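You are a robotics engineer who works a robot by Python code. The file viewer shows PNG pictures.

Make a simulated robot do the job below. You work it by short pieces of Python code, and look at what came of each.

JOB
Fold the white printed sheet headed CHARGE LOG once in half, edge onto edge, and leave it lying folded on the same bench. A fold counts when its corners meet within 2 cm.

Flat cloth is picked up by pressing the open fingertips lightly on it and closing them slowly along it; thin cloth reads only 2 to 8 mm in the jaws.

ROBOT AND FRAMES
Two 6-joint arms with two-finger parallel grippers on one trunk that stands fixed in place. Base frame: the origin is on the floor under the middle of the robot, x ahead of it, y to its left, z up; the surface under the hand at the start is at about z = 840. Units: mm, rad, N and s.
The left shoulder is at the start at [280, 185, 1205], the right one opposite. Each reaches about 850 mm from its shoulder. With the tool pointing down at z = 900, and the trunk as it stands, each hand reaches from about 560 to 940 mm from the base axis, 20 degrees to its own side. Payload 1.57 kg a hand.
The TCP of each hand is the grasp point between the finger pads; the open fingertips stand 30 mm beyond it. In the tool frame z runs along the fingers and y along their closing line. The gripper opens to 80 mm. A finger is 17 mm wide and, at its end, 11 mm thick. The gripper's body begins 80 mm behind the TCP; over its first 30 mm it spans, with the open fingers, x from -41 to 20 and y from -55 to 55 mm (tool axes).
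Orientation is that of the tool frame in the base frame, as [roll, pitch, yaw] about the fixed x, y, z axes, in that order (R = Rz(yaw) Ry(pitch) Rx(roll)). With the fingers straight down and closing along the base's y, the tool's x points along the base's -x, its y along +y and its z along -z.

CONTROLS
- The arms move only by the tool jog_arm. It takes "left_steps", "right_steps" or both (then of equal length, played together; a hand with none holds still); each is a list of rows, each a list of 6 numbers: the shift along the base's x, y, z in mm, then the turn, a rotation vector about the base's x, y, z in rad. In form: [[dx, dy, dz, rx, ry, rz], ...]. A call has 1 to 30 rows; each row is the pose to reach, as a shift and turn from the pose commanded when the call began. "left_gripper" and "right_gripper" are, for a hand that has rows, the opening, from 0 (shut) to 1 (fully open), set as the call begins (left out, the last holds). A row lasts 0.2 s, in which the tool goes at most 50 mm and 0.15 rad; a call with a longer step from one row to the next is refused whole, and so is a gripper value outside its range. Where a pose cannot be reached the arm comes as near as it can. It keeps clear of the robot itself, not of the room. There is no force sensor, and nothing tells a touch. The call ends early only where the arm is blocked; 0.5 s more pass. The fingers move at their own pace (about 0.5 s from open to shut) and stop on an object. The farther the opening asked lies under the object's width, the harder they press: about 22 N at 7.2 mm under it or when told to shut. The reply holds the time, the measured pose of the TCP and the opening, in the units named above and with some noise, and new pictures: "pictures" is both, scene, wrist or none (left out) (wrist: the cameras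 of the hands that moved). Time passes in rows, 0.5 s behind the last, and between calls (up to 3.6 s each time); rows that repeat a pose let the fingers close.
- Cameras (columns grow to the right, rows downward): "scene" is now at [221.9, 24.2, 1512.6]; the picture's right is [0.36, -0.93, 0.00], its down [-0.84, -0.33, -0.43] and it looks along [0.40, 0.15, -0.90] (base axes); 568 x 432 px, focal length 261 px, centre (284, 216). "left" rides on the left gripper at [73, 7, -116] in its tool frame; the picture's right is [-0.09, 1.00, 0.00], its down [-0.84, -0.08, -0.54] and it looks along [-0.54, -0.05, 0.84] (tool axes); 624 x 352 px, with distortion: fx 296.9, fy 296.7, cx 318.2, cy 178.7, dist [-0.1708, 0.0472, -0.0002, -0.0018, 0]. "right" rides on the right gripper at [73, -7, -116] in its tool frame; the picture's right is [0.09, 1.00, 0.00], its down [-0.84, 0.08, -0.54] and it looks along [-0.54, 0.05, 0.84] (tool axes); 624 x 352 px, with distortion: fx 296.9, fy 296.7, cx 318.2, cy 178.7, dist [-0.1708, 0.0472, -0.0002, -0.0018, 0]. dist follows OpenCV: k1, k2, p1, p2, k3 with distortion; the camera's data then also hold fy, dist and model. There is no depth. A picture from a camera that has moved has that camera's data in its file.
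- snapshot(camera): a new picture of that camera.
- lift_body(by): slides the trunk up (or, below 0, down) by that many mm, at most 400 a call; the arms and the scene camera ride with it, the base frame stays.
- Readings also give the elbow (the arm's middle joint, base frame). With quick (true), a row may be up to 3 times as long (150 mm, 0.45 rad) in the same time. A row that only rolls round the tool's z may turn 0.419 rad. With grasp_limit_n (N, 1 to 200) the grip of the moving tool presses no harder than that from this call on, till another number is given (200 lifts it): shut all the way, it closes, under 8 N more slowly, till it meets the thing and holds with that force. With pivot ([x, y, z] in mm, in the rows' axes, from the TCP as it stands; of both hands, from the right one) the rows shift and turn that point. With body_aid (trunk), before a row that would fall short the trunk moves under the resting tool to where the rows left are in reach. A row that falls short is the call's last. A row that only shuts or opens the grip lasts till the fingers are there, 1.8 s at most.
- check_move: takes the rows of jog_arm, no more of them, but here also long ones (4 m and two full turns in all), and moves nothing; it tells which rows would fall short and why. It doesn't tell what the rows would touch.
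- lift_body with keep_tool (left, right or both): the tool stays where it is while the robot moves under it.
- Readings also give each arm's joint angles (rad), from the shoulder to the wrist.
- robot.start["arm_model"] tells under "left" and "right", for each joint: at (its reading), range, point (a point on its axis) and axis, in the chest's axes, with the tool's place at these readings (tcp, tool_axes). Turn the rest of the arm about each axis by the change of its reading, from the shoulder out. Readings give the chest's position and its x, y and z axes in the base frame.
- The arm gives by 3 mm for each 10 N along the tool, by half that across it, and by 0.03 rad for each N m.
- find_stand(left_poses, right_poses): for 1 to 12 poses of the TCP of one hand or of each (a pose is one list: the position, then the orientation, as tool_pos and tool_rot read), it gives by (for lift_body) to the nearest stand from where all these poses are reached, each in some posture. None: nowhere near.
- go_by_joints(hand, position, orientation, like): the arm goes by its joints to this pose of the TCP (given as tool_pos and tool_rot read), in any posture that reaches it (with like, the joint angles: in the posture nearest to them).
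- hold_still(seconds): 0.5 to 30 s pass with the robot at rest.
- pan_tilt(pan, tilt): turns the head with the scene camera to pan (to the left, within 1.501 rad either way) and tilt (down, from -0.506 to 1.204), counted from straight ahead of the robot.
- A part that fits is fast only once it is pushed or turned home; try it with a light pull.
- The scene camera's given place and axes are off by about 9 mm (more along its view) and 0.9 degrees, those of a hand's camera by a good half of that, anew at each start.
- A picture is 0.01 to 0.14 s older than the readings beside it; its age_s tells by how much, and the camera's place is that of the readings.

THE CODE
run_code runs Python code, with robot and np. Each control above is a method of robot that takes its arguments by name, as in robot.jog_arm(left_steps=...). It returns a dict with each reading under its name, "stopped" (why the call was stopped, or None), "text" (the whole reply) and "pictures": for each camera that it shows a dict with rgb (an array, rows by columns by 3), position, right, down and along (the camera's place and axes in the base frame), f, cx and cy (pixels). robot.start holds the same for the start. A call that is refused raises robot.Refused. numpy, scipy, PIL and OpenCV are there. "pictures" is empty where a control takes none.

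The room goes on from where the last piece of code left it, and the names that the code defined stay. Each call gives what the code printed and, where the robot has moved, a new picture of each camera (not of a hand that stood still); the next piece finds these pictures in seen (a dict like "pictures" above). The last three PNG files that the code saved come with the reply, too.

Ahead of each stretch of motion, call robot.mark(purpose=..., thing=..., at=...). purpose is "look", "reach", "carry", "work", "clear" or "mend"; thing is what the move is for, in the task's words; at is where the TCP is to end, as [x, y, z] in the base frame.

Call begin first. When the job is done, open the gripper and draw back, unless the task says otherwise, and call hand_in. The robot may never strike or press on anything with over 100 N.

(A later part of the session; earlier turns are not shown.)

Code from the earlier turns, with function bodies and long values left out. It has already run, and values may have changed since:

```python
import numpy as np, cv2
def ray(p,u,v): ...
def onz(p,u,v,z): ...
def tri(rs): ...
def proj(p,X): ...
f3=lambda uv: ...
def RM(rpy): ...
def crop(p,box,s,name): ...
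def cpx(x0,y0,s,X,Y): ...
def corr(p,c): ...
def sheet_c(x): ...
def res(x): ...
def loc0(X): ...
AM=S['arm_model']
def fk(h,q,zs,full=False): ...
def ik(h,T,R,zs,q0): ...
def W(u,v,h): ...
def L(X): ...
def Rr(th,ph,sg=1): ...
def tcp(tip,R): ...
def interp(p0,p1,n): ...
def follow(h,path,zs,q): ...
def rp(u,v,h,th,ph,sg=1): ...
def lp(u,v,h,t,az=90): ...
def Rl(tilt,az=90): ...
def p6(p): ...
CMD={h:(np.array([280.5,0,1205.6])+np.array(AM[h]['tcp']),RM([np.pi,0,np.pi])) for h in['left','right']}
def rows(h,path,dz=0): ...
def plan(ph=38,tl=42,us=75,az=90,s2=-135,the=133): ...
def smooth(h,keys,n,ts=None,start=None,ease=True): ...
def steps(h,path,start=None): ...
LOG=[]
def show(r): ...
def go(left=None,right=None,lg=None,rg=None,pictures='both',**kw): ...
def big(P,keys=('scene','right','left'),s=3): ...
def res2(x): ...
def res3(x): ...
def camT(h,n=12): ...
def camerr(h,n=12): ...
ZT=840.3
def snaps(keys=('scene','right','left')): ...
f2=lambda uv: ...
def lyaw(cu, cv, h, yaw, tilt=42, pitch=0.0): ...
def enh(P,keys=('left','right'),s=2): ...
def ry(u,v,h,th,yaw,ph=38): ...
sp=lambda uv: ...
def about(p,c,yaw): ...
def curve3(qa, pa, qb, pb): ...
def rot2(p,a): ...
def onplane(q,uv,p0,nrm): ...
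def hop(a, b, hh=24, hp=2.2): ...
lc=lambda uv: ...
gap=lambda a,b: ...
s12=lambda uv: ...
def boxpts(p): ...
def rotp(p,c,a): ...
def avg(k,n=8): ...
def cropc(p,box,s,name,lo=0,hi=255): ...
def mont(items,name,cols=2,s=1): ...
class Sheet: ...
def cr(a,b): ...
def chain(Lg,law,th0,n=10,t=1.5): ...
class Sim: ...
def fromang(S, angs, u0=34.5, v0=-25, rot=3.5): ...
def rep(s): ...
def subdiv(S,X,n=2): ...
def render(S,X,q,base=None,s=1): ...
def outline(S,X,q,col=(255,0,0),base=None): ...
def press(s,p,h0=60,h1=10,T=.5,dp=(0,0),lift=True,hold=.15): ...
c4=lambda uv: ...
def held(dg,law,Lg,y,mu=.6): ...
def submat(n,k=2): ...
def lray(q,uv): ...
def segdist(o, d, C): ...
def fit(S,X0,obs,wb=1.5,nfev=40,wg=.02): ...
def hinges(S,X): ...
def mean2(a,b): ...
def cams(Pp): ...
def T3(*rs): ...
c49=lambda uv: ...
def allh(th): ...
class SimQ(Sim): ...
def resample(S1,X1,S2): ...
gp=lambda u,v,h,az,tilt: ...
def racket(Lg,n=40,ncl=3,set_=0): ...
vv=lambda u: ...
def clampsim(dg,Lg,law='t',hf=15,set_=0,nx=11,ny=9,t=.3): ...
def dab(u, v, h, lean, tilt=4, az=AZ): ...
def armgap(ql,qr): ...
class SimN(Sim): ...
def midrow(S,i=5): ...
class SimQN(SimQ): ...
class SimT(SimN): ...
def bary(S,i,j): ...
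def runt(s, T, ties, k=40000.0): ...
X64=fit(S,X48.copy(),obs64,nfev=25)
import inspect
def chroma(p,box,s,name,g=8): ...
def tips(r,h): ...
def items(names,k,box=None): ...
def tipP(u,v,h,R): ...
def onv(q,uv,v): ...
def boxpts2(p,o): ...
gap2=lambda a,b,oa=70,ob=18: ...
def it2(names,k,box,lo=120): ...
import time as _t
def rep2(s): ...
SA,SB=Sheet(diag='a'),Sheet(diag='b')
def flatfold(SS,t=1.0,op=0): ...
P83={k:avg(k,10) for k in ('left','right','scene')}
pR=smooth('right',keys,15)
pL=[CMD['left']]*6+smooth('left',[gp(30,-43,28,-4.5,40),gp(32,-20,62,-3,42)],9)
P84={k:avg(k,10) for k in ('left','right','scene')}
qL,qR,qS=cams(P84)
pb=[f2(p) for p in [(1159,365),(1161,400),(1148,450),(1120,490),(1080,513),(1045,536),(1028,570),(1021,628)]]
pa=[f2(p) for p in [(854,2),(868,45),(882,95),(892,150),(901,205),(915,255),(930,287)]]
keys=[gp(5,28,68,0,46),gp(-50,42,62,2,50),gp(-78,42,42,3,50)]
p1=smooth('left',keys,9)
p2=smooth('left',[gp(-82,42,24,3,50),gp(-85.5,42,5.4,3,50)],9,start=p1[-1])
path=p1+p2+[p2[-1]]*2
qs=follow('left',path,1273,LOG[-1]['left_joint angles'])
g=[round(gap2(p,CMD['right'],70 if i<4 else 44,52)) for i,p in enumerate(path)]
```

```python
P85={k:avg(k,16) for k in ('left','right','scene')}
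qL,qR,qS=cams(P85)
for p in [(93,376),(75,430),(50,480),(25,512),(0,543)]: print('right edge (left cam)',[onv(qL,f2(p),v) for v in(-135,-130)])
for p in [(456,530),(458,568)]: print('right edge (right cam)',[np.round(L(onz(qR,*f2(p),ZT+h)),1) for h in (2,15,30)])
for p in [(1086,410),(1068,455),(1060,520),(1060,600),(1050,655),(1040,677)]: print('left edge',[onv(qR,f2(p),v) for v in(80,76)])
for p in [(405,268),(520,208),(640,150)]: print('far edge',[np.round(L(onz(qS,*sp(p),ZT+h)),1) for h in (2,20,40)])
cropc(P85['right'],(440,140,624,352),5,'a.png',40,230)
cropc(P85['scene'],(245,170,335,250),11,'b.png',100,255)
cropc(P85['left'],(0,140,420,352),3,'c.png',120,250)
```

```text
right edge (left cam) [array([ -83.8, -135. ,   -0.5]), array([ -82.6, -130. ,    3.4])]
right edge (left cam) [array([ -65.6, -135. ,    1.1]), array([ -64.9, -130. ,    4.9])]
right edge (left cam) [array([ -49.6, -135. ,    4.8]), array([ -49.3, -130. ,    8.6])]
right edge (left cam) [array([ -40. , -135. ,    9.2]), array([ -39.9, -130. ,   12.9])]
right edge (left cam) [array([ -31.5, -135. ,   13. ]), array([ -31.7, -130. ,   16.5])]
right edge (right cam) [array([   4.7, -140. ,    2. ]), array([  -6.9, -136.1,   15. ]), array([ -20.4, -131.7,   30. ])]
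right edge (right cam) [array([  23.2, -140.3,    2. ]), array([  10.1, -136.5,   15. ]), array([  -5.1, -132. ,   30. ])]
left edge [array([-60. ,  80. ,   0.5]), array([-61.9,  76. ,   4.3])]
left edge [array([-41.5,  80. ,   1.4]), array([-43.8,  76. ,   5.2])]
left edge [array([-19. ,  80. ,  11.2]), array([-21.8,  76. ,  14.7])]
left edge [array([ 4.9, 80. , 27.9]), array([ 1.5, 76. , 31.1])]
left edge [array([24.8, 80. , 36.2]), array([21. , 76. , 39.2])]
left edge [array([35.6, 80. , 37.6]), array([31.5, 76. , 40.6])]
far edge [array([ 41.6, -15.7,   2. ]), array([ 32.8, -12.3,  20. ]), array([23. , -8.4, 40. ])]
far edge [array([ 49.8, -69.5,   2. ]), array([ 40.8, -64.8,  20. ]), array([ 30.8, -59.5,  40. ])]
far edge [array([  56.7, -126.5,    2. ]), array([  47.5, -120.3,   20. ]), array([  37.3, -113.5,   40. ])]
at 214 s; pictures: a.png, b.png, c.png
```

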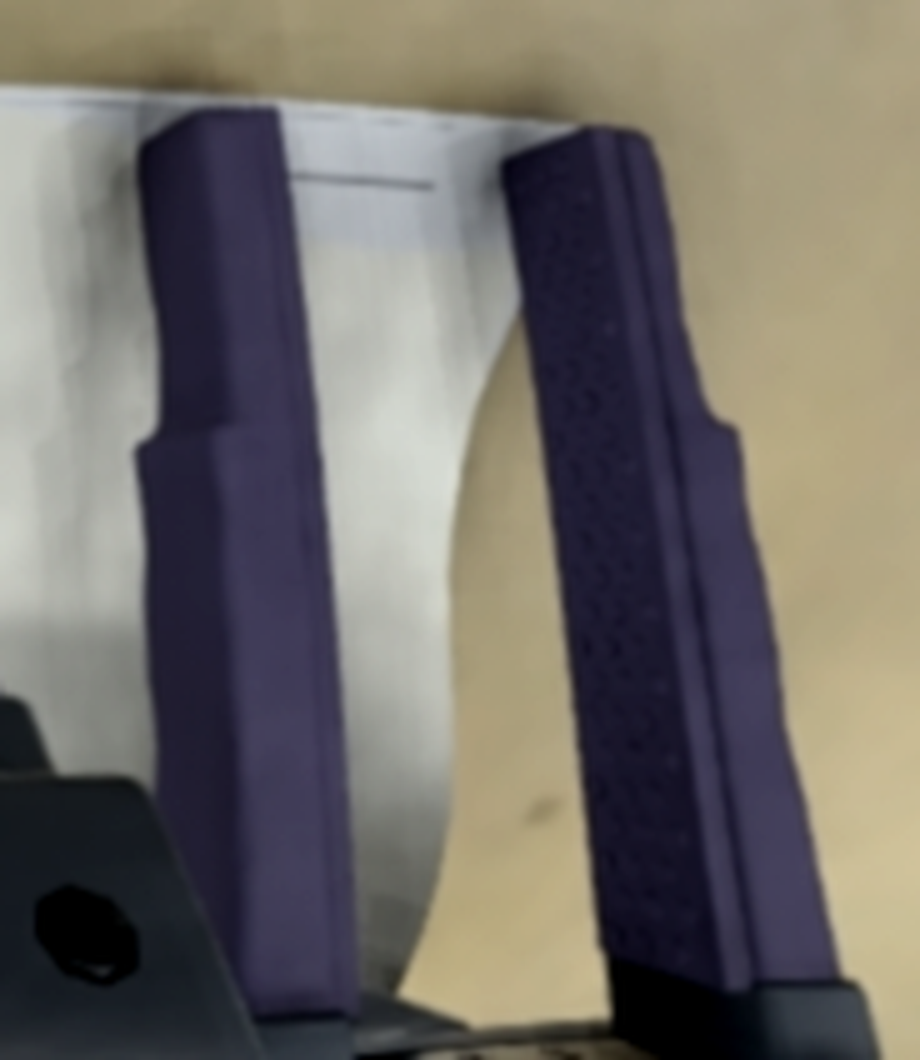

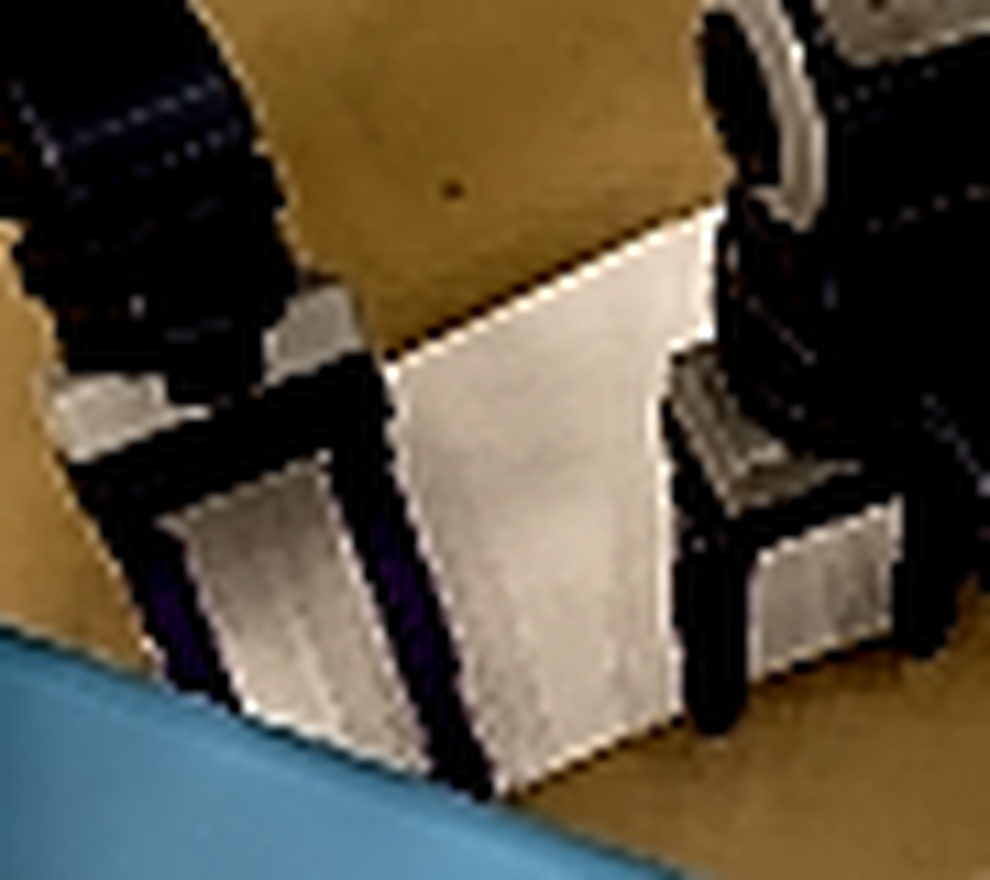

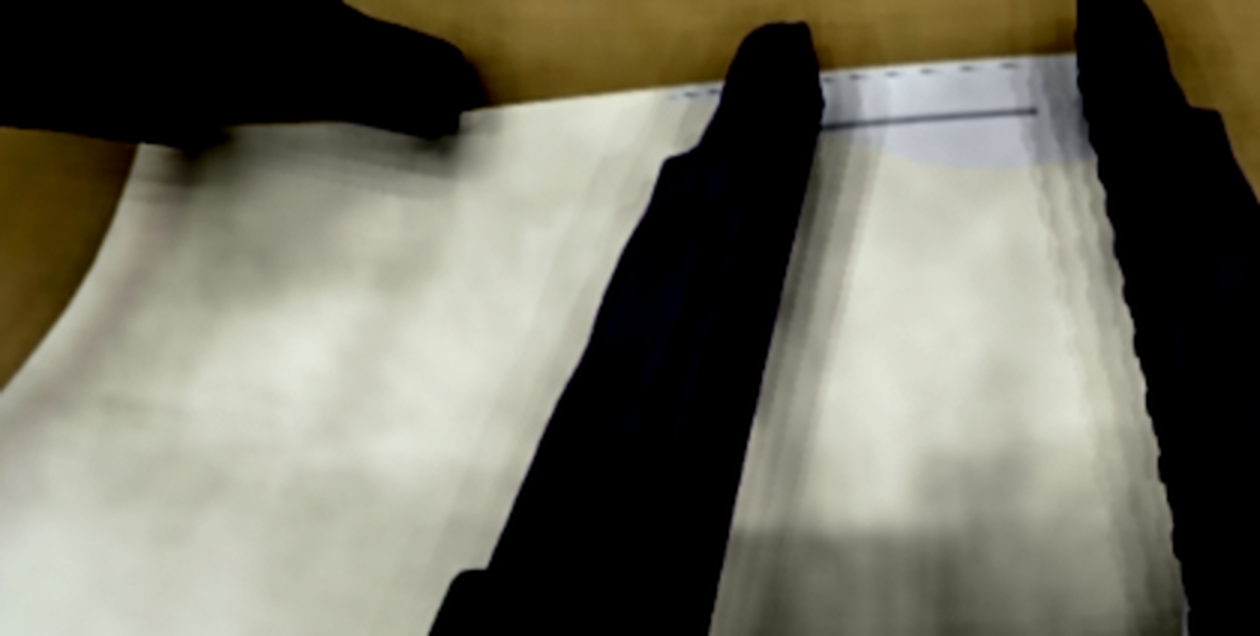

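```python
names=['P%d'%i for i in range(8,36) if 'P%d'%i in globals()]
mont(items(names,'scene',(215,150,365,275)),'a.png',cols=6,s=2.1)
it=items(names,'left');print([a for a,b in it]);mont(it[-20:],'b.png',cols=4,s=0.75)
it=items(names,'right');mont(it[-24:],'c.png',cols=4,s=0.75)
```

```text
['P8', 'P9', 'P10', 'P11', 'P12', 'P13', 'P14', 'P15', 'P16', 'P17', 'P18', 'P19', 'P20', 'P21', 'P22', 'P23', 'P24', 'P25', 'P26', 'P27', 'P28', 'P29', 'P30', 'P32', 'P33', 'P34', 'P35']
at 214 s; pictures: a.png, b.png, c.png
```

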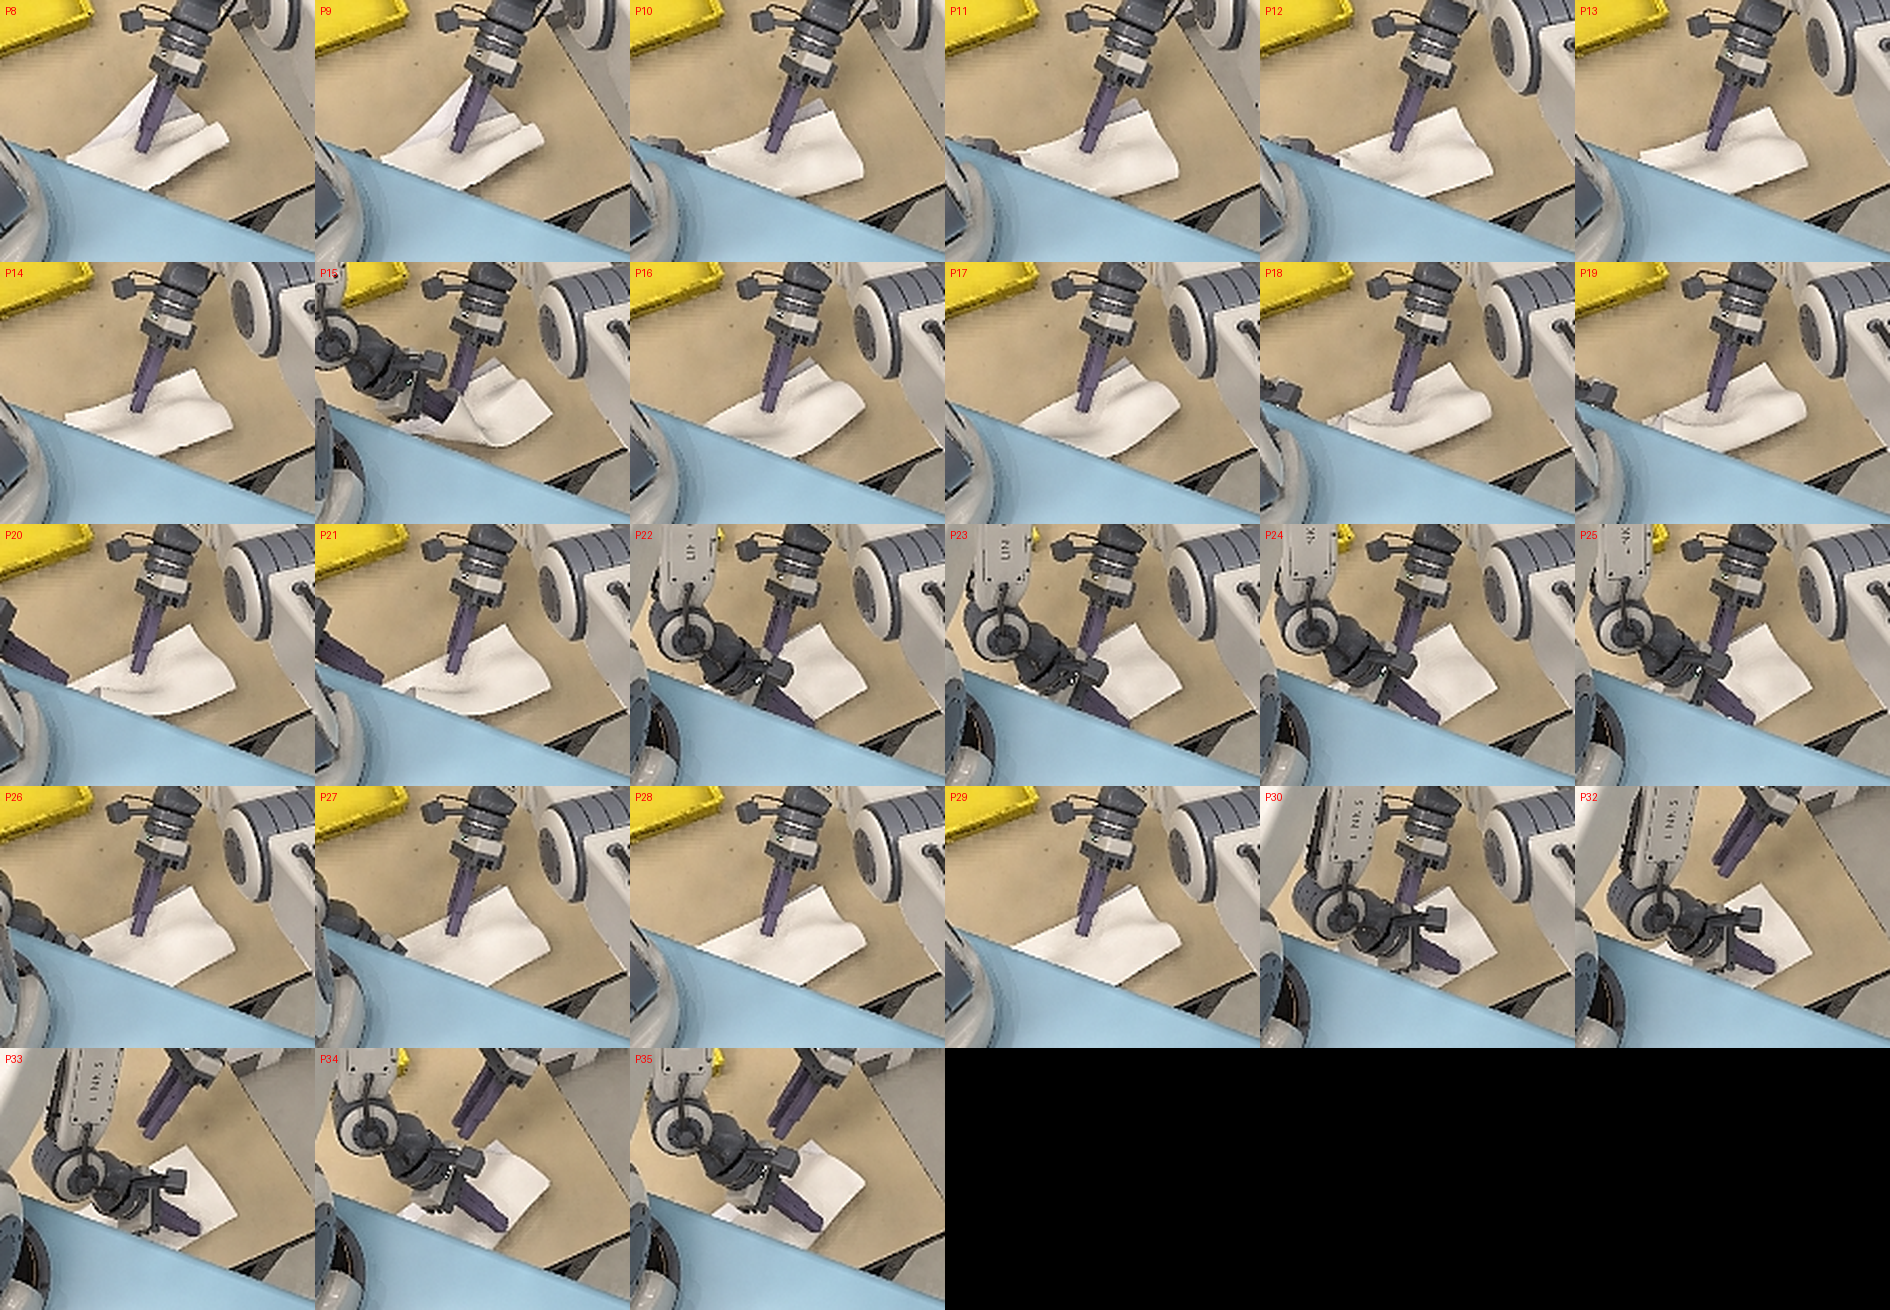

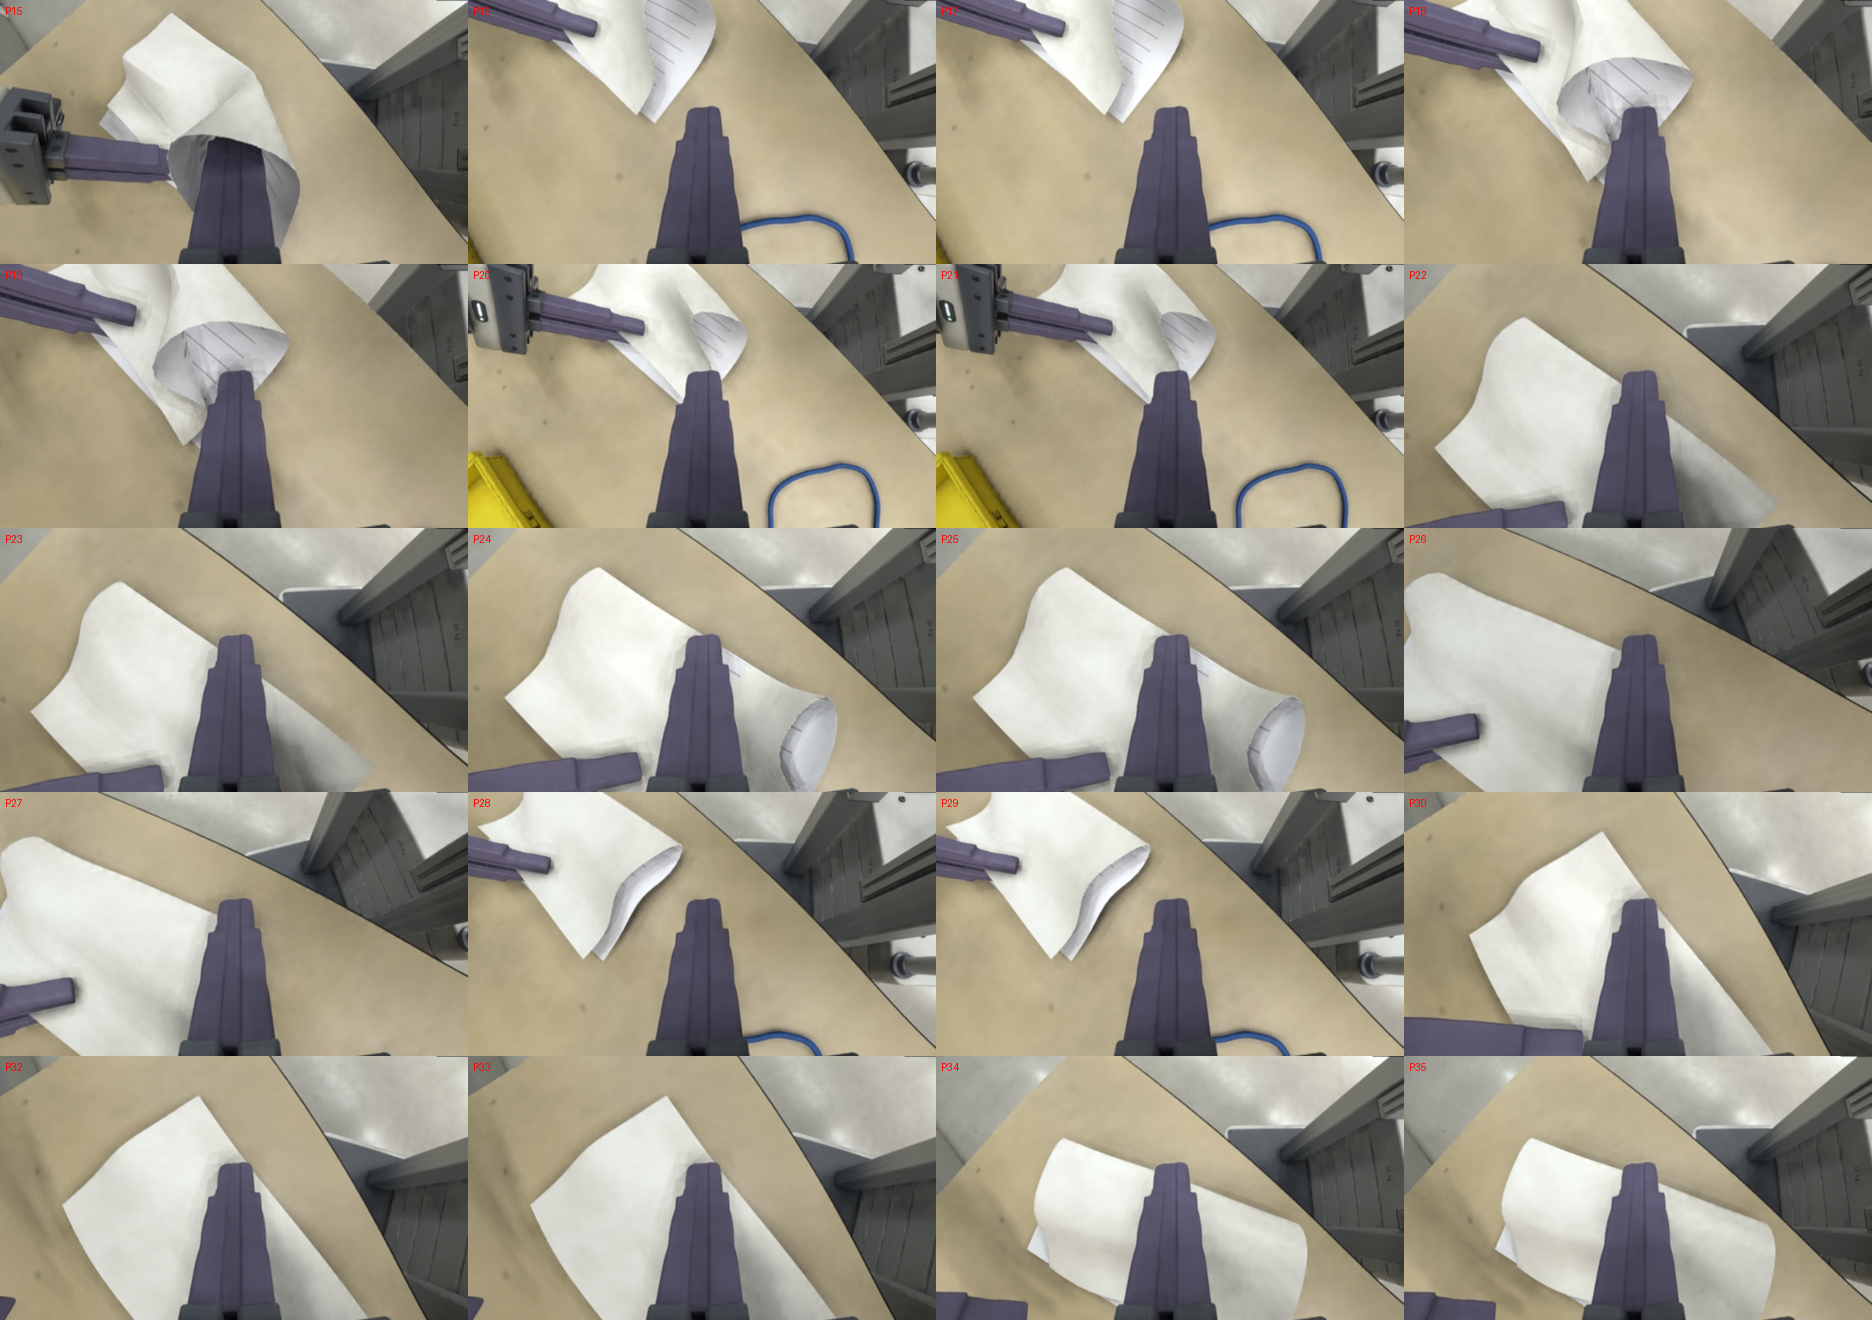

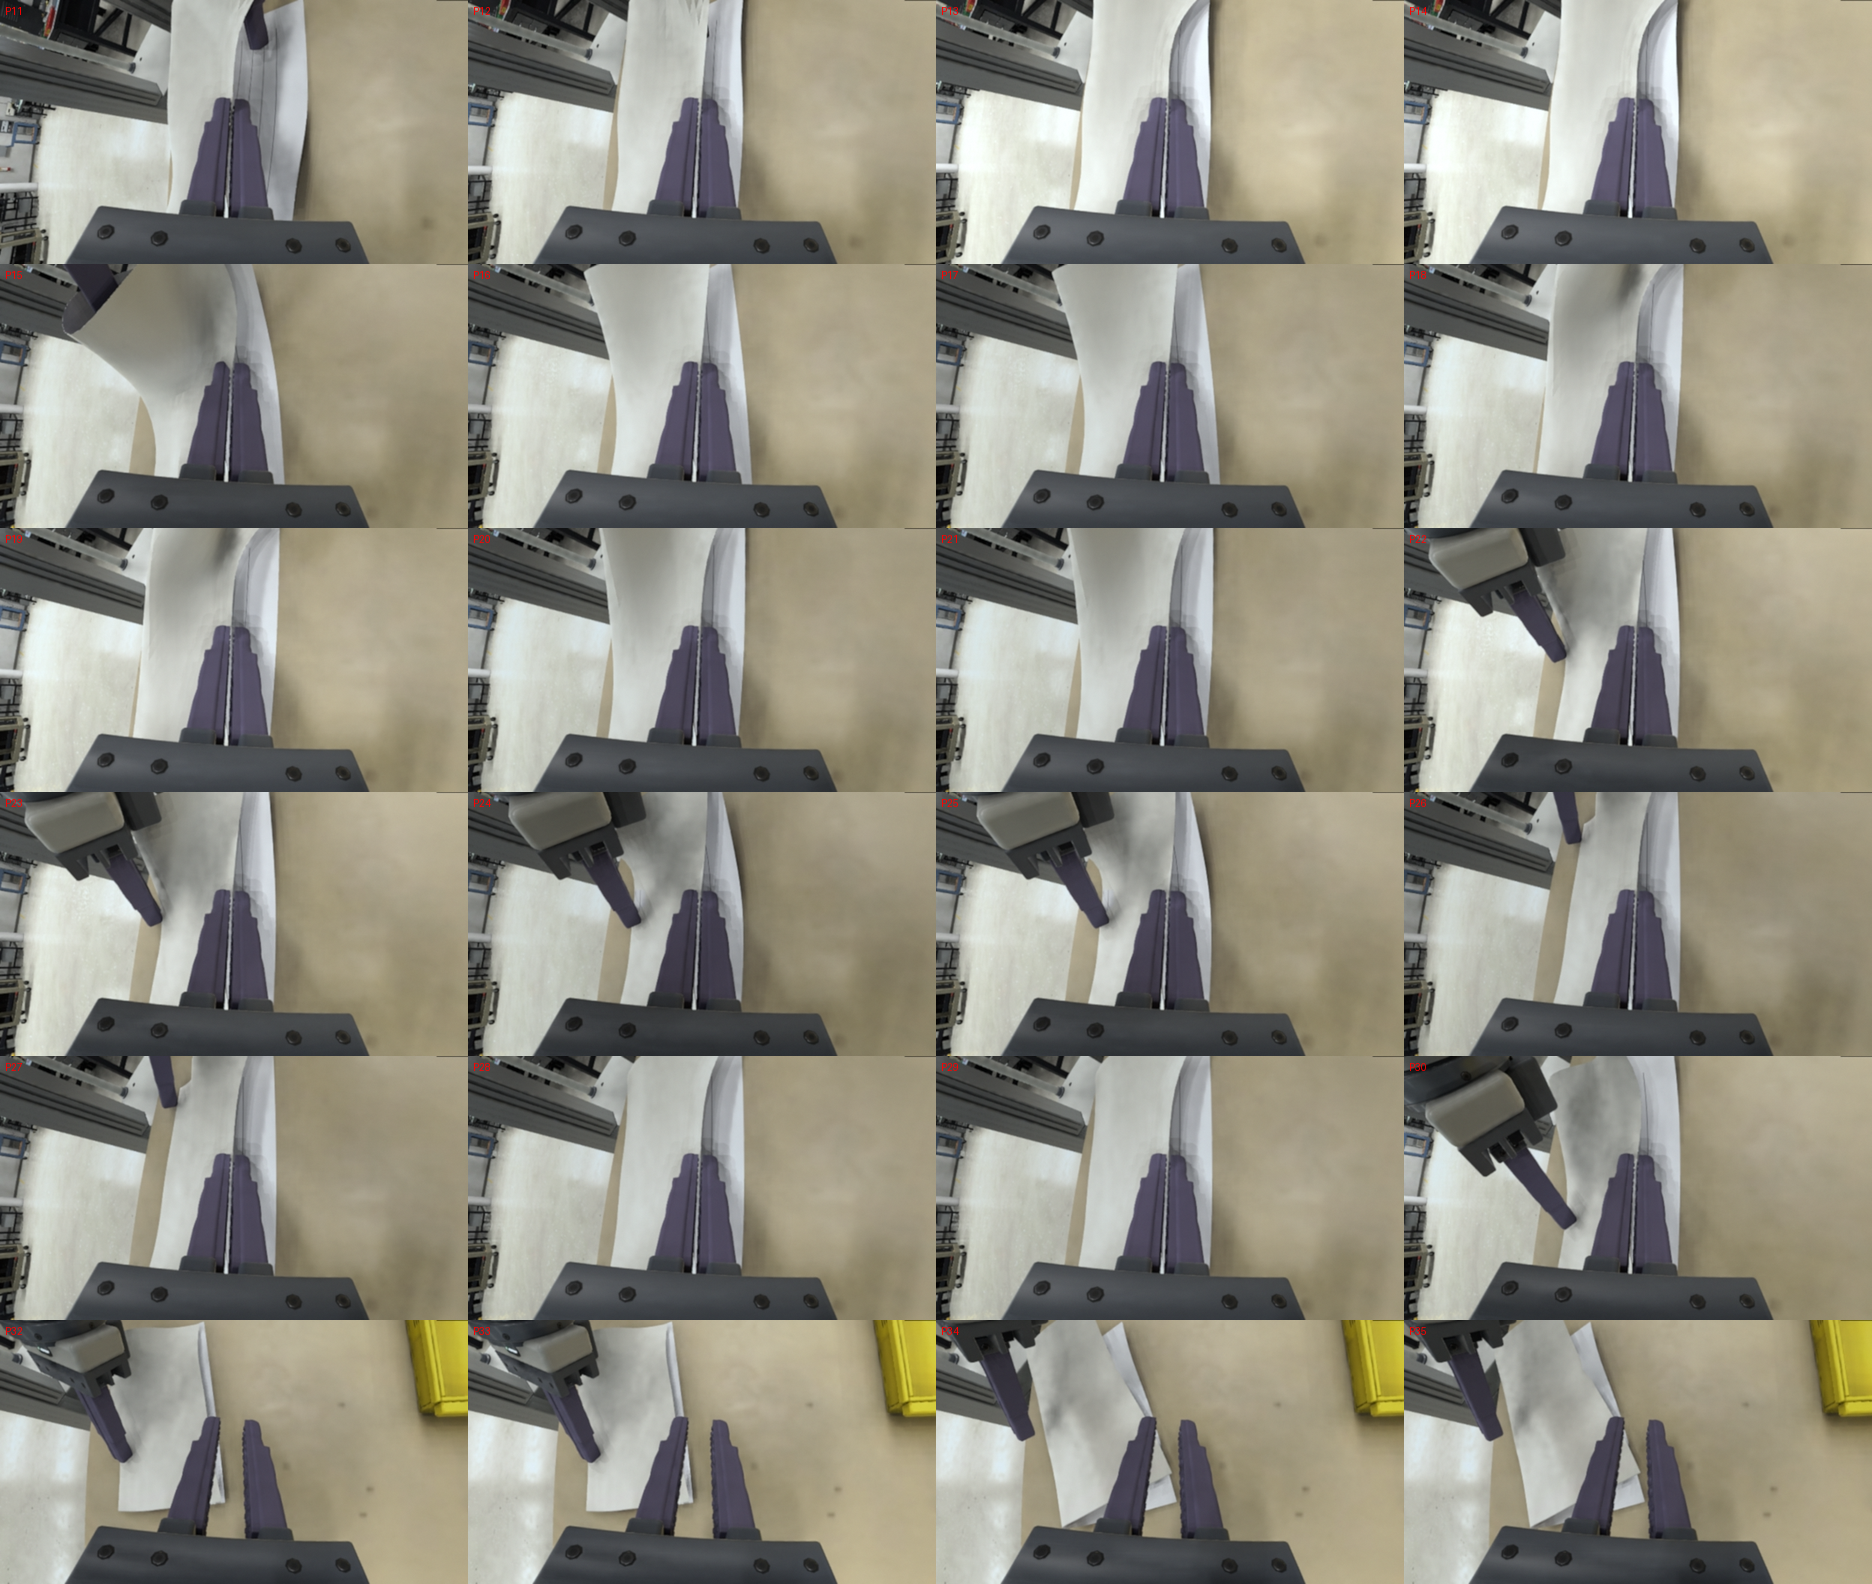

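```python
path=[gp(-85.5,42,h,3,50) for h in (6.5,7.6,8.6,9.6,10.4,10.4,10.4)]
robot.mark(purpose='clear',thing='fold of the CHARGE LOG sheet, left part',at=[float(x) for x in path[-1][0]])
r=go(left=path,pictures=None)
P86={k:avg(k,10) for k in ('left','right','scene')}
enh(P86)
cropc(P86['scene'],(230,170,350,260),8,'scene.png')
```

```text
t 215.4 stopped None chest [279.6, -0.7, 1272.9]
left tip [-90.93  42.24  10.55] err [0.59 0.43 0.12] rot err mrad [ 2.88  1.49 -2.82] open 43.8 q [0.225, 1.363, 0.0, 1.953, 0.675, 0.731, -0.14]
right tip [-90.73 -90.17   2.05] err [ 0.12 -0.13  1.77] rot err mrad [-1.57 -5.08  0.31] open 52.0 q [-0.672, 1.131, 0.0, 1.932, -0.051, 0.23, -0.03]
at 215 s; pictures: scene, left, left.png, right.png, scene.png
```

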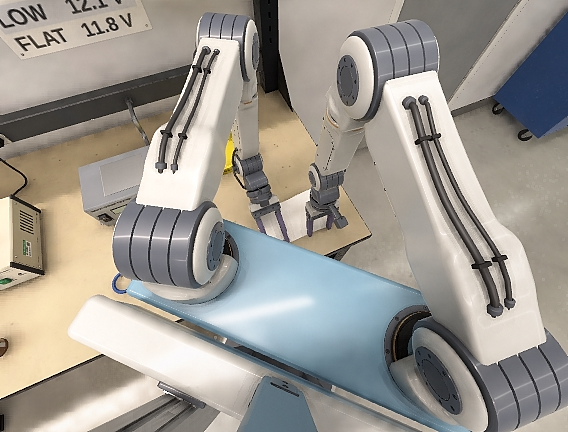

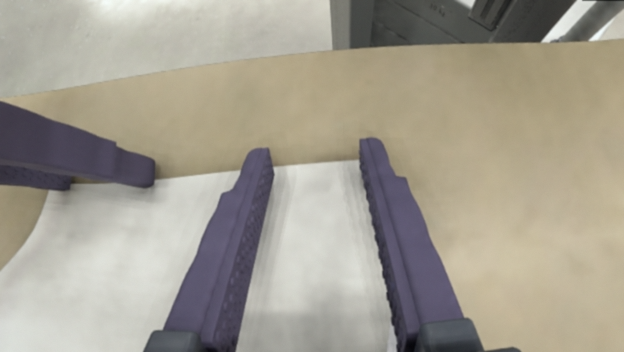

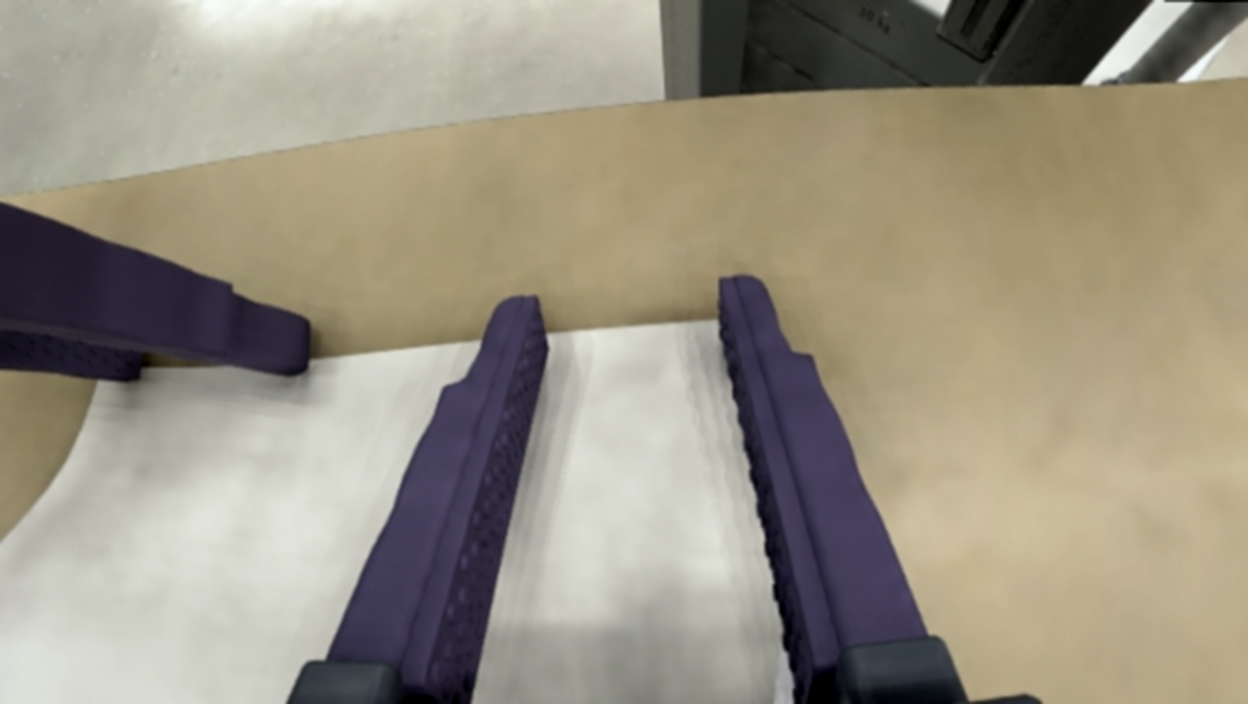

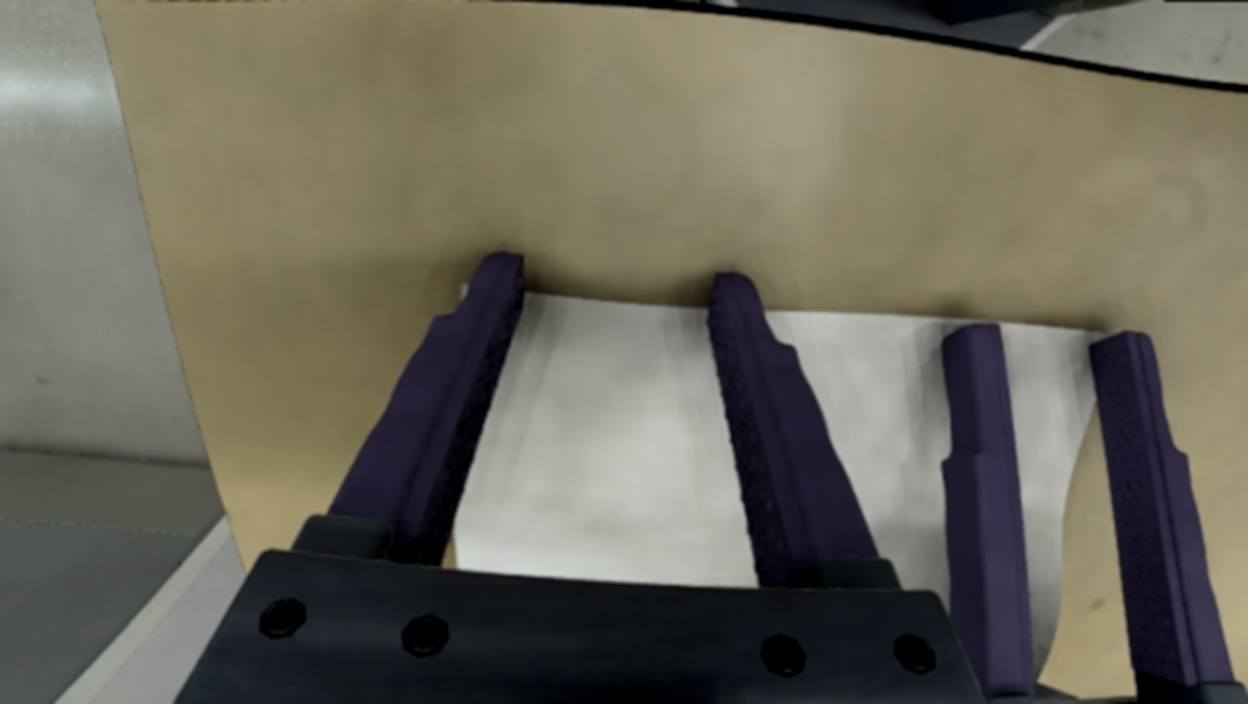

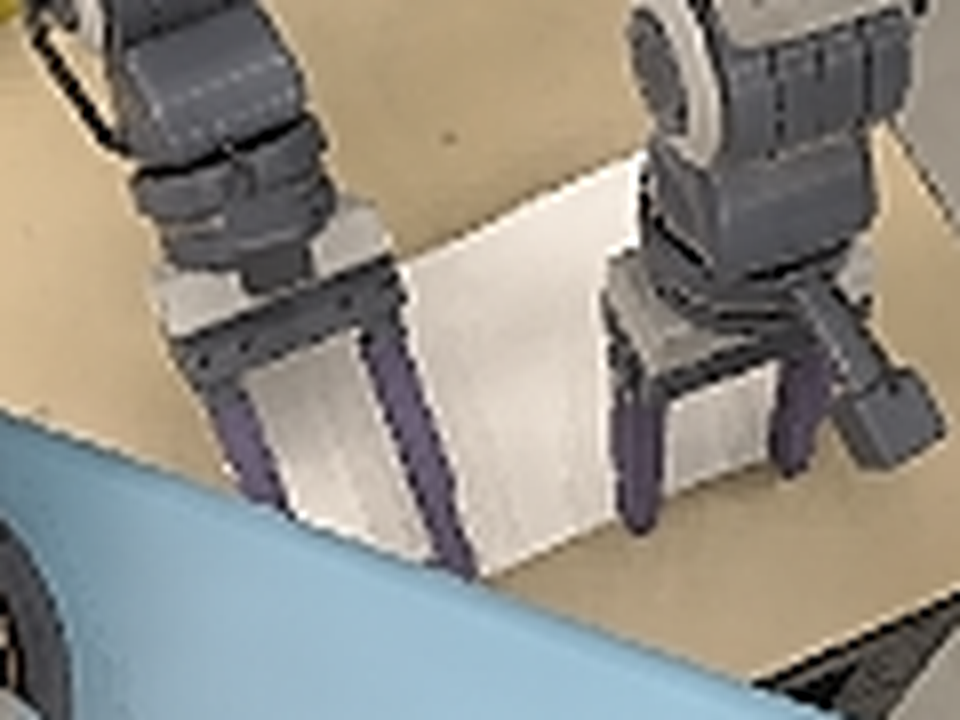

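```python
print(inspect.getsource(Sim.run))
print([m for m in dir(Sim) if not m.startswith('__')])
th,_=SA.ang(X64);H=SA.H
def hid(SS,a,b):
    ia,ib=a[0]*9+a[1],b[0]*9+b[1];m=((SS.H[:,0]==min(ia,ib))&(SS.H[:,1]==max(ia,ib)));return int(np.nonzero(m)[0][0])
print('rows');
for i in range(1,10): print(i,[round(np.degrees(th[hid(SA,(i,j),(i,j+1))])) for j in range(8)])
print('diag')
for i in range(4,10): print(i,[round(np.degrees(th[hid(SA,(i,j),(i+1,j+1))])) for j in range(8)])
print('cols')
for i in range(4,10): print(i,[round(np.degrees(th[hid(SA,(i,j),(i+1,j))])) for j in range(1,8)])
```

```text
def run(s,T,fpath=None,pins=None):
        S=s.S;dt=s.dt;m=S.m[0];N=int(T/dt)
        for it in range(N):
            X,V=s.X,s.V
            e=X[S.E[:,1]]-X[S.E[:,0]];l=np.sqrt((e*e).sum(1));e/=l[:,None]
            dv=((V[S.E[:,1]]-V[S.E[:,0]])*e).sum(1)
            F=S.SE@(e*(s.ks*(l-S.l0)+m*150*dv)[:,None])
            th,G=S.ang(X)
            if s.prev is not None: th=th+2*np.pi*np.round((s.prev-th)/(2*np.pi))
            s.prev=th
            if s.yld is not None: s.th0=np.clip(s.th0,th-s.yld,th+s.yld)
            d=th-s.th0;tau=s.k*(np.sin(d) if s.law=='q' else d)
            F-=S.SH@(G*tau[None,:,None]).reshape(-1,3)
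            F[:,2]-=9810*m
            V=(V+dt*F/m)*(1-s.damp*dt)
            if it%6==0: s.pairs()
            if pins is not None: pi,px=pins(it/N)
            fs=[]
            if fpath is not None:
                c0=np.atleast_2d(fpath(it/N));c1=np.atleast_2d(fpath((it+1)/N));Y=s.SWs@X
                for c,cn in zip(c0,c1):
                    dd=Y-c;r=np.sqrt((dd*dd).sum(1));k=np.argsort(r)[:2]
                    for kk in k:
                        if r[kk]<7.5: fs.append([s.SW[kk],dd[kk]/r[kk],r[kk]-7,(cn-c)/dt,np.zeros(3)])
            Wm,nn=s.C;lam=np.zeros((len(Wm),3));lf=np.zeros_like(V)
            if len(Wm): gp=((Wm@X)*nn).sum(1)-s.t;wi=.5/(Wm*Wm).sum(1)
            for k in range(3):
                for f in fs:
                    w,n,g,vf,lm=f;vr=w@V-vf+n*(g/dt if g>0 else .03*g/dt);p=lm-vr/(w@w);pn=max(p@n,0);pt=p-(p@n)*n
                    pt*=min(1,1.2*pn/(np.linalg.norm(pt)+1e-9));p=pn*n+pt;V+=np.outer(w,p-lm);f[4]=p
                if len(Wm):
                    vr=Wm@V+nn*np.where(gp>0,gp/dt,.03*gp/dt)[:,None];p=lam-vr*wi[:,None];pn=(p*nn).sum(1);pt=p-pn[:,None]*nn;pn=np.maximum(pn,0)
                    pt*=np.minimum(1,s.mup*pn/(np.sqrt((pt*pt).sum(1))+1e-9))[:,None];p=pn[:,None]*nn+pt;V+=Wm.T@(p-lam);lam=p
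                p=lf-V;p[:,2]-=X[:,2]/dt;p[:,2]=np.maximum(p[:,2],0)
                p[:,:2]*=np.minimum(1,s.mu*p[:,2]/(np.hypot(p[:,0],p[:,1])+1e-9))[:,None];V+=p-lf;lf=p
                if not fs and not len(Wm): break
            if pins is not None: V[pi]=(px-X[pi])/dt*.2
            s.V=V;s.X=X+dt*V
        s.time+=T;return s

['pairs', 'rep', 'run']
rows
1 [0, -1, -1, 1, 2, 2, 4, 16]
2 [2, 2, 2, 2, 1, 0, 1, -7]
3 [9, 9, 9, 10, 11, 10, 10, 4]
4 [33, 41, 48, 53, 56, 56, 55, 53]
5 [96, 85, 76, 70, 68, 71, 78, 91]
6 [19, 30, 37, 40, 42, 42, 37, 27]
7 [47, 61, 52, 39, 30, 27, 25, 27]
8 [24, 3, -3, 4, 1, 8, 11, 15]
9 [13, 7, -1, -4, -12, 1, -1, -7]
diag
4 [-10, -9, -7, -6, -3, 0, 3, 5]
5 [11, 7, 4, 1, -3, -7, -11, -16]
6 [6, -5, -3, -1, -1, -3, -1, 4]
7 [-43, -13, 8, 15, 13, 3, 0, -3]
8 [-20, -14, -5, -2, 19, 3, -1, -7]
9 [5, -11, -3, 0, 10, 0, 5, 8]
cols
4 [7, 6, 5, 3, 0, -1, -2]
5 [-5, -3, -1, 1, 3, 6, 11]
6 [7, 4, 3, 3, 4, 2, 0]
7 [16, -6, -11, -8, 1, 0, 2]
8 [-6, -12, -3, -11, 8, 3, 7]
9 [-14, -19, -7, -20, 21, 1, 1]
at 215 s; pictures: none, as the robot has not moved
```

```python
def mk(Lg,ty,r5,rn,dv,X=X64):
    s=Sim(SA,X,Lg,'l',mu=.6,mup=.5,yld=np.radians(ty),t=1.0,damp=14.)
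    t0=np.zeros(len(SA.H))
    for j in range(8):
        for i,a in ((5,r5),(4,rn),(6,rn*.7),(7,rn*.8),(3,rn*.2),(8,rn*.3)): t0[hid(SA,(i,j),(i,j+1))]=np.radians(a)
    for k in range(3): t0[hid(SA,(7+k,k),(8+k,k+1))]=np.radians(dv)
    s.th0=t0;return s
def edgeL(s): return np.round(s.X.reshape(11,9,3)[5:,0,2]).astype(int).tolist()
def press(s,js,T=0.6):
    X=s.X.reshape(11,9,3);idx=np.array([5*9+j for j in js]+[6*9+j for j in js]);z0=s.X[idx,2].copy();z1=np.r_[[0.5]*len(js),[1.2]*len(js)]
    def pins(a):
        px=s.X[idx].copy();px[:,2]=z0+(z1-z0)*min(1,a*1.4);px[:,:2]+=s.V[idx,:2]*s.dt*5;return idx,px
    s.run(T,pins=pins);return s
t0=_t.time()
import copy
for Lg,ty,r5,rn,dv in [(70,50,130,25,-50),(70,85,95,25,-55),(85,60,120,35,-50)]:
    s=mk(Lg,ty,r5,rn,dv);s.run(0.9);print(Lg,ty,'free',rep2(s),edgeL(s),round(_t.time()-t0))
    s2=copy.deepcopy(s);press(s2,[5,6,7,8]);print('   right pressed',rep2(s2),edgeL(s2))
    press(s2,list(range(9)));print('   all pressed',rep2(s2),edgeL(s2),round(_t.time()-t0))
```

```text
70 50 free D-A [ -1 -12  39] C-B [-4 -2  0] mid [-2 -2  1] hB 0 hBm 0 crest L32 M22 R23 apex L39 M46 R46 v0 [11, 18, 17, 25, 32, 39] 2
   right pressed D-A [ -4 -16  46] C-B [-2 -2  1] mid [-1 -2  1] hB 0 hBm 0 crest L35 M9 R1 apex L35 M16 R3 v3 [11, 17, 16, 26, 36, 46]
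   all pressed D-A [-10 -17  44] C-B [-2 -3  1] mid [ 0 -3  1] hB 0 hBm 0 crest L30 M2 R1 apex L3 M3 R3 v4 [1, 1, 3, 17, 30, 44] 5
70 85 free D-A [  3 -18  44] C-B [-10  -7   1] mid [-4 -6  1] hB 0 hBm 0 crest L38 M31 R33 apex L62 M65 R65 v1 [18, 29, 27, 34, 39, 44] 7
   right pressed D-A [  0 -27  55] C-B [-6 -7  1] mid [-1 -6  1] hB 0 hBm 0 crest L46 M12 R1 apex L59 M22 R4 v5 [19, 28, 28, 38, 46, 55]
   all pressed D-A [-12 -26  48] C-B [-7 -8  1] mid [-1 -7  1] hB 0 hBm 0 crest L35 M2 R2 apex L6 M6 R4 v6 [1, 1, 7, 21, 36, 50] 9
85 60 free D-A [  0 -12  44] C-B [-5 -1  1] mid [-4 -1  1] hB 0 hBm 0 crest L38 M30 R30 apex L56 M59 R60 v0 [14, 26, 29, 34, 39, 44] 11
   right pressed D-A [ -2 -22  53] C-B [-3 -2  0] mid [-2 -2  1] hB 0 hBm 0 crest L45 M13 R2 apex L54 M20 R3 v7 [14, 26, 29, 38, 46, 54]
   all pressed D-A [-11 -20  45] C-B [-3 -3  1] mid [-1 -3  1] hB 0 hBm 0 crest L34 M4 R2 apex L4 M4 R3 v9 [1, 1, 8, 22, 35, 48] 15
at 215 s; pictures: none, as the robot has not moved
```

```python
def hold_right(s):
    idx=np.array([5*9+j for j in (5,6,7,8)]+[6*9+j for j in (5,6,7,8)]);return idx,s.X[idx].copy()
def sets(s): return [[round(np.degrees(s.th0[hid(SA,(i0+k,k),(i0+k+1,k+1))])) for k in range(10-i0)] for i0 in (9,8,7,6)]
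def opA(s0,c,inner=8*9+2,hD=4):
    s=copy.deepcopy(s0);ri,rx=hold_right(s);D=90
    if inner is not None:
        z0=s.X[inner,2]
        def p1(a):
            x=s.X[inner].copy();x[2]=z0+(2-z0)*min(1,a*1.3);return np.r_[ri,inner],np.vstack([rx,x])
        s.run(0.4,pins=p1);xi=s.X[inner].copy();ri2,rx2=np.r_[ri,inner],np.vstack([rx,xi])
    else: xi=s.X[8*9+2].copy();xi[2]=2;ri2,rx2=ri,rx
    d=s.X[D]-xi;r0=np.linalg.norm(d);e=np.array([d[0],d[1],0]);e/=np.linalg.norm(e);a0=np.arcsin(d[2]/r0);a1=np.arcsin((hD-2)/c)
    def p2(a):
        b=min(1,a*1.2);r=r0+(c-r0)*b;an=a0+(a1-a0)*min(1,b*1.5)
        return np.r_[ri2,D],np.vstack([rx2,xi+r*(e*np.cos(an)+np.array([0,0,np.sin(an)]))])
    s.run(0.7,pins=p2);top=s.X.reshape(11,9,3)[7:,:4,2].max()
    s.run(0.4,pins=lambda a:(ri,rx));s.run(0.6)
    return s,top,r0
t0=_t.time();BASE={}
for key in [(75,48,130,36,-42),(75,85,95,30,-42)]:
    s=mk(*key);s.run(0.8);print(key,'free',rep2(s),edgeL(s));press(s,[5,6,7,8]);BASE[key]=s
    for c in (60,45,30):
        s2,top,r0=opA(s,c);print('  c',c,'r0',round(r0),'arch',round(top),rep2(s2)[:40],sets(s2),edgeL(s2),round(_t.time()-t0))
```

```text
(75, 48, 130, 36, -42) free D-A [ 0 -7 34] C-B [-4  0  1] mid [-4  0  1] hB 0 hBm 0 crest L31 M28 R29 apex L49 M56 R57 v1 [12, 23, 25, 29, 31, 34]
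  c 60 r0 76 arch 22 D-A [-2 -4 22] C-B [-3  1  1] mid [-4  0 [[39], [0, 0], [-42, -42, -42], [0, 0, 0, 0]] [12, 23, 25, 29, 32, 22] 10
  c 45 r0 76 arch 23 D-A [ -9 -10  11] C-B [-3  1  1] mid [-3 [[84], [0, 0], [-42, -42, -42], [0, 0, 0, 0]] [12, 23, 25, 29, 32, 11] 16
  c 30 r0 76 arch 15 D-A [-19 -18   3] C-B [-2  1  1] mid [-3 [[108], [13, 30], [-42, -42, -42], [0, 0, 0, 0]] [12, 23, 25, 29, 26, 3] 22
(75, 85, 95, 30, -42) free D-A [  4 -11  33] C-B [-10  -6   1] mid [-5 -5  1] hB 0 hBm 0 crest L33 M34 R36 apex L68 M70 R71 v1 [18, 31, 31, 33, 33, 33]
  c 60 r0 76 arch 22 D-A [  4 -11  33] C-B [-10  -5   1] mid  [[0], [0, 0], [-42, -42, -42], [0, 0, 0, 0]] [18, 31, 32, 34, 33, 33] 30
  c 45 r0 76 arch 23 D-A [ 1 -9 21] C-B [-10  -5   1] mid [-5 [[39], [0, 0], [-42, -42, -42], [0, 0, 0, 0]] [18, 31, 32, 33, 33, 21] 35
  c 30 r0 76 arch 18 D-A [ -3 -11  15] C-B [-9 -5  1] mid [-5 [[64], [0, 0], [-42, -42, -42], [0, 0, 0, 0]] [18, 31, 32, 34, 33, 15] 41
at 215 s; pictures: none, as the robot has not moved
```

```python
def cp(u,v,h,az=-42,tilt=-12):
    # (u,v,h): midpoint between the centres of the two end faces
    R=gp(0,0,0,az,tilt)[1];return (W(u,v,h)-30*R[:,2],R)
for az,tl in [(-42,-20),(-42,-12),(-42,0),(-42,10)]:
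    p=cp(6,54,4,az,tl);q,e=ik('left',*p,1273,LOG[-1]['left_joint angles'])
    print(az,tl,round(e,1),np.round(q,2),'gap',round(gap2(p,CMD['right'],80,52)),'arm',round(armgap(q,LOG[-1]['right_joint angles'])),'y',np.round(L(p[0]+p[1][:,1])-L(p[0]),2))
print(np.round(AM['left']['range'],2).tolist())
```

```text
-42 -20 7.6 [ 0.02  1.34  0.    2.57 -0.   -1.1  -0.  ] gap 48 arm 151 y [0.67 0.74 0.  ]
-42 -12 0.0 [ 0.02  1.23  0.    2.54 -0.   -0.83 -0.  ] gap 39 arm 152 y [0.67 0.74 0.  ]
-42 0 0.0 [ 0.02  1.13  0.    2.41 -0.   -0.39 -0.  ] gap 31 arm 151 y [0.67 0.74 0.  ]
-42 10 0.0 [ 0.02  1.11  0.    2.26  0.   -0.06 -0.  ] gap 32 arm 146 y [0.67 0.74 0.  ]
[[-1.95, 1.95], [-0.31, 2.71], [0.0, 0.0], [0.03, 2.57], [-2.86, 2.86], [-2.01, 2.01], [-3.0, 3.0]]
at 215 s; pictures: none, as the robot has not moved
```

```python
up=gp(-80,42,44,3,50)
pA=smooth('left',[gp(-84,42,22,3,50),up],6)
for tl in (22,-5):
    hovL=cp(4,52,52,-42,tl)
    keys=[cp(-62,50,68,-22,44),cp(-22,54,70,-42,30 if tl>0 else 26),hovL]
    pB=smooth('left',keys,12,start=up)
    qs=follow('left',pA+pB,1273,LOG[-1]['left_joint angles']);Q=np.array([q for q,e in qs])
    print(tl,steps('left',pB,start=up),'maxdq',np.round(np.abs(np.diff(Q,axis=0)).max(0),2),'e',round(max(e for q,e in qs),1),'arm',round(min(armgap(q,LOG[-1]['right_joint angles']) for q in Q)),[round(gap2(p,CMD['right'],80,52)) for p in pB])
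    print(np.round(Q[-1],2))
```

```text
22 (np.float64(11.535216104918211), 0.13348526069459937) maxdq [0.04 0.04 0.   0.04 0.08 0.07 0.03] e 0.0 arm 128 [21, 18, 15, 13, 9, 8, 6, 7, 10, 15, 22, 28]
[ 0.01  1.    0.    2.15  0.01  0.37 -0.  ]
-5 (np.float64(11.3198350974238), 0.17104792550838976) maxdq [0.05 0.06 0.   0.1  0.09 0.23 0.06] e 0.8 arm 127 [20, 17, 13, 9, 8, 8, 9, 14, 19, 23, 26, 29]
[ 0.01  0.97  0.    2.57  0.   -0.48  0.01]
at 215 s; pictures: none, as the robot has not moved
```

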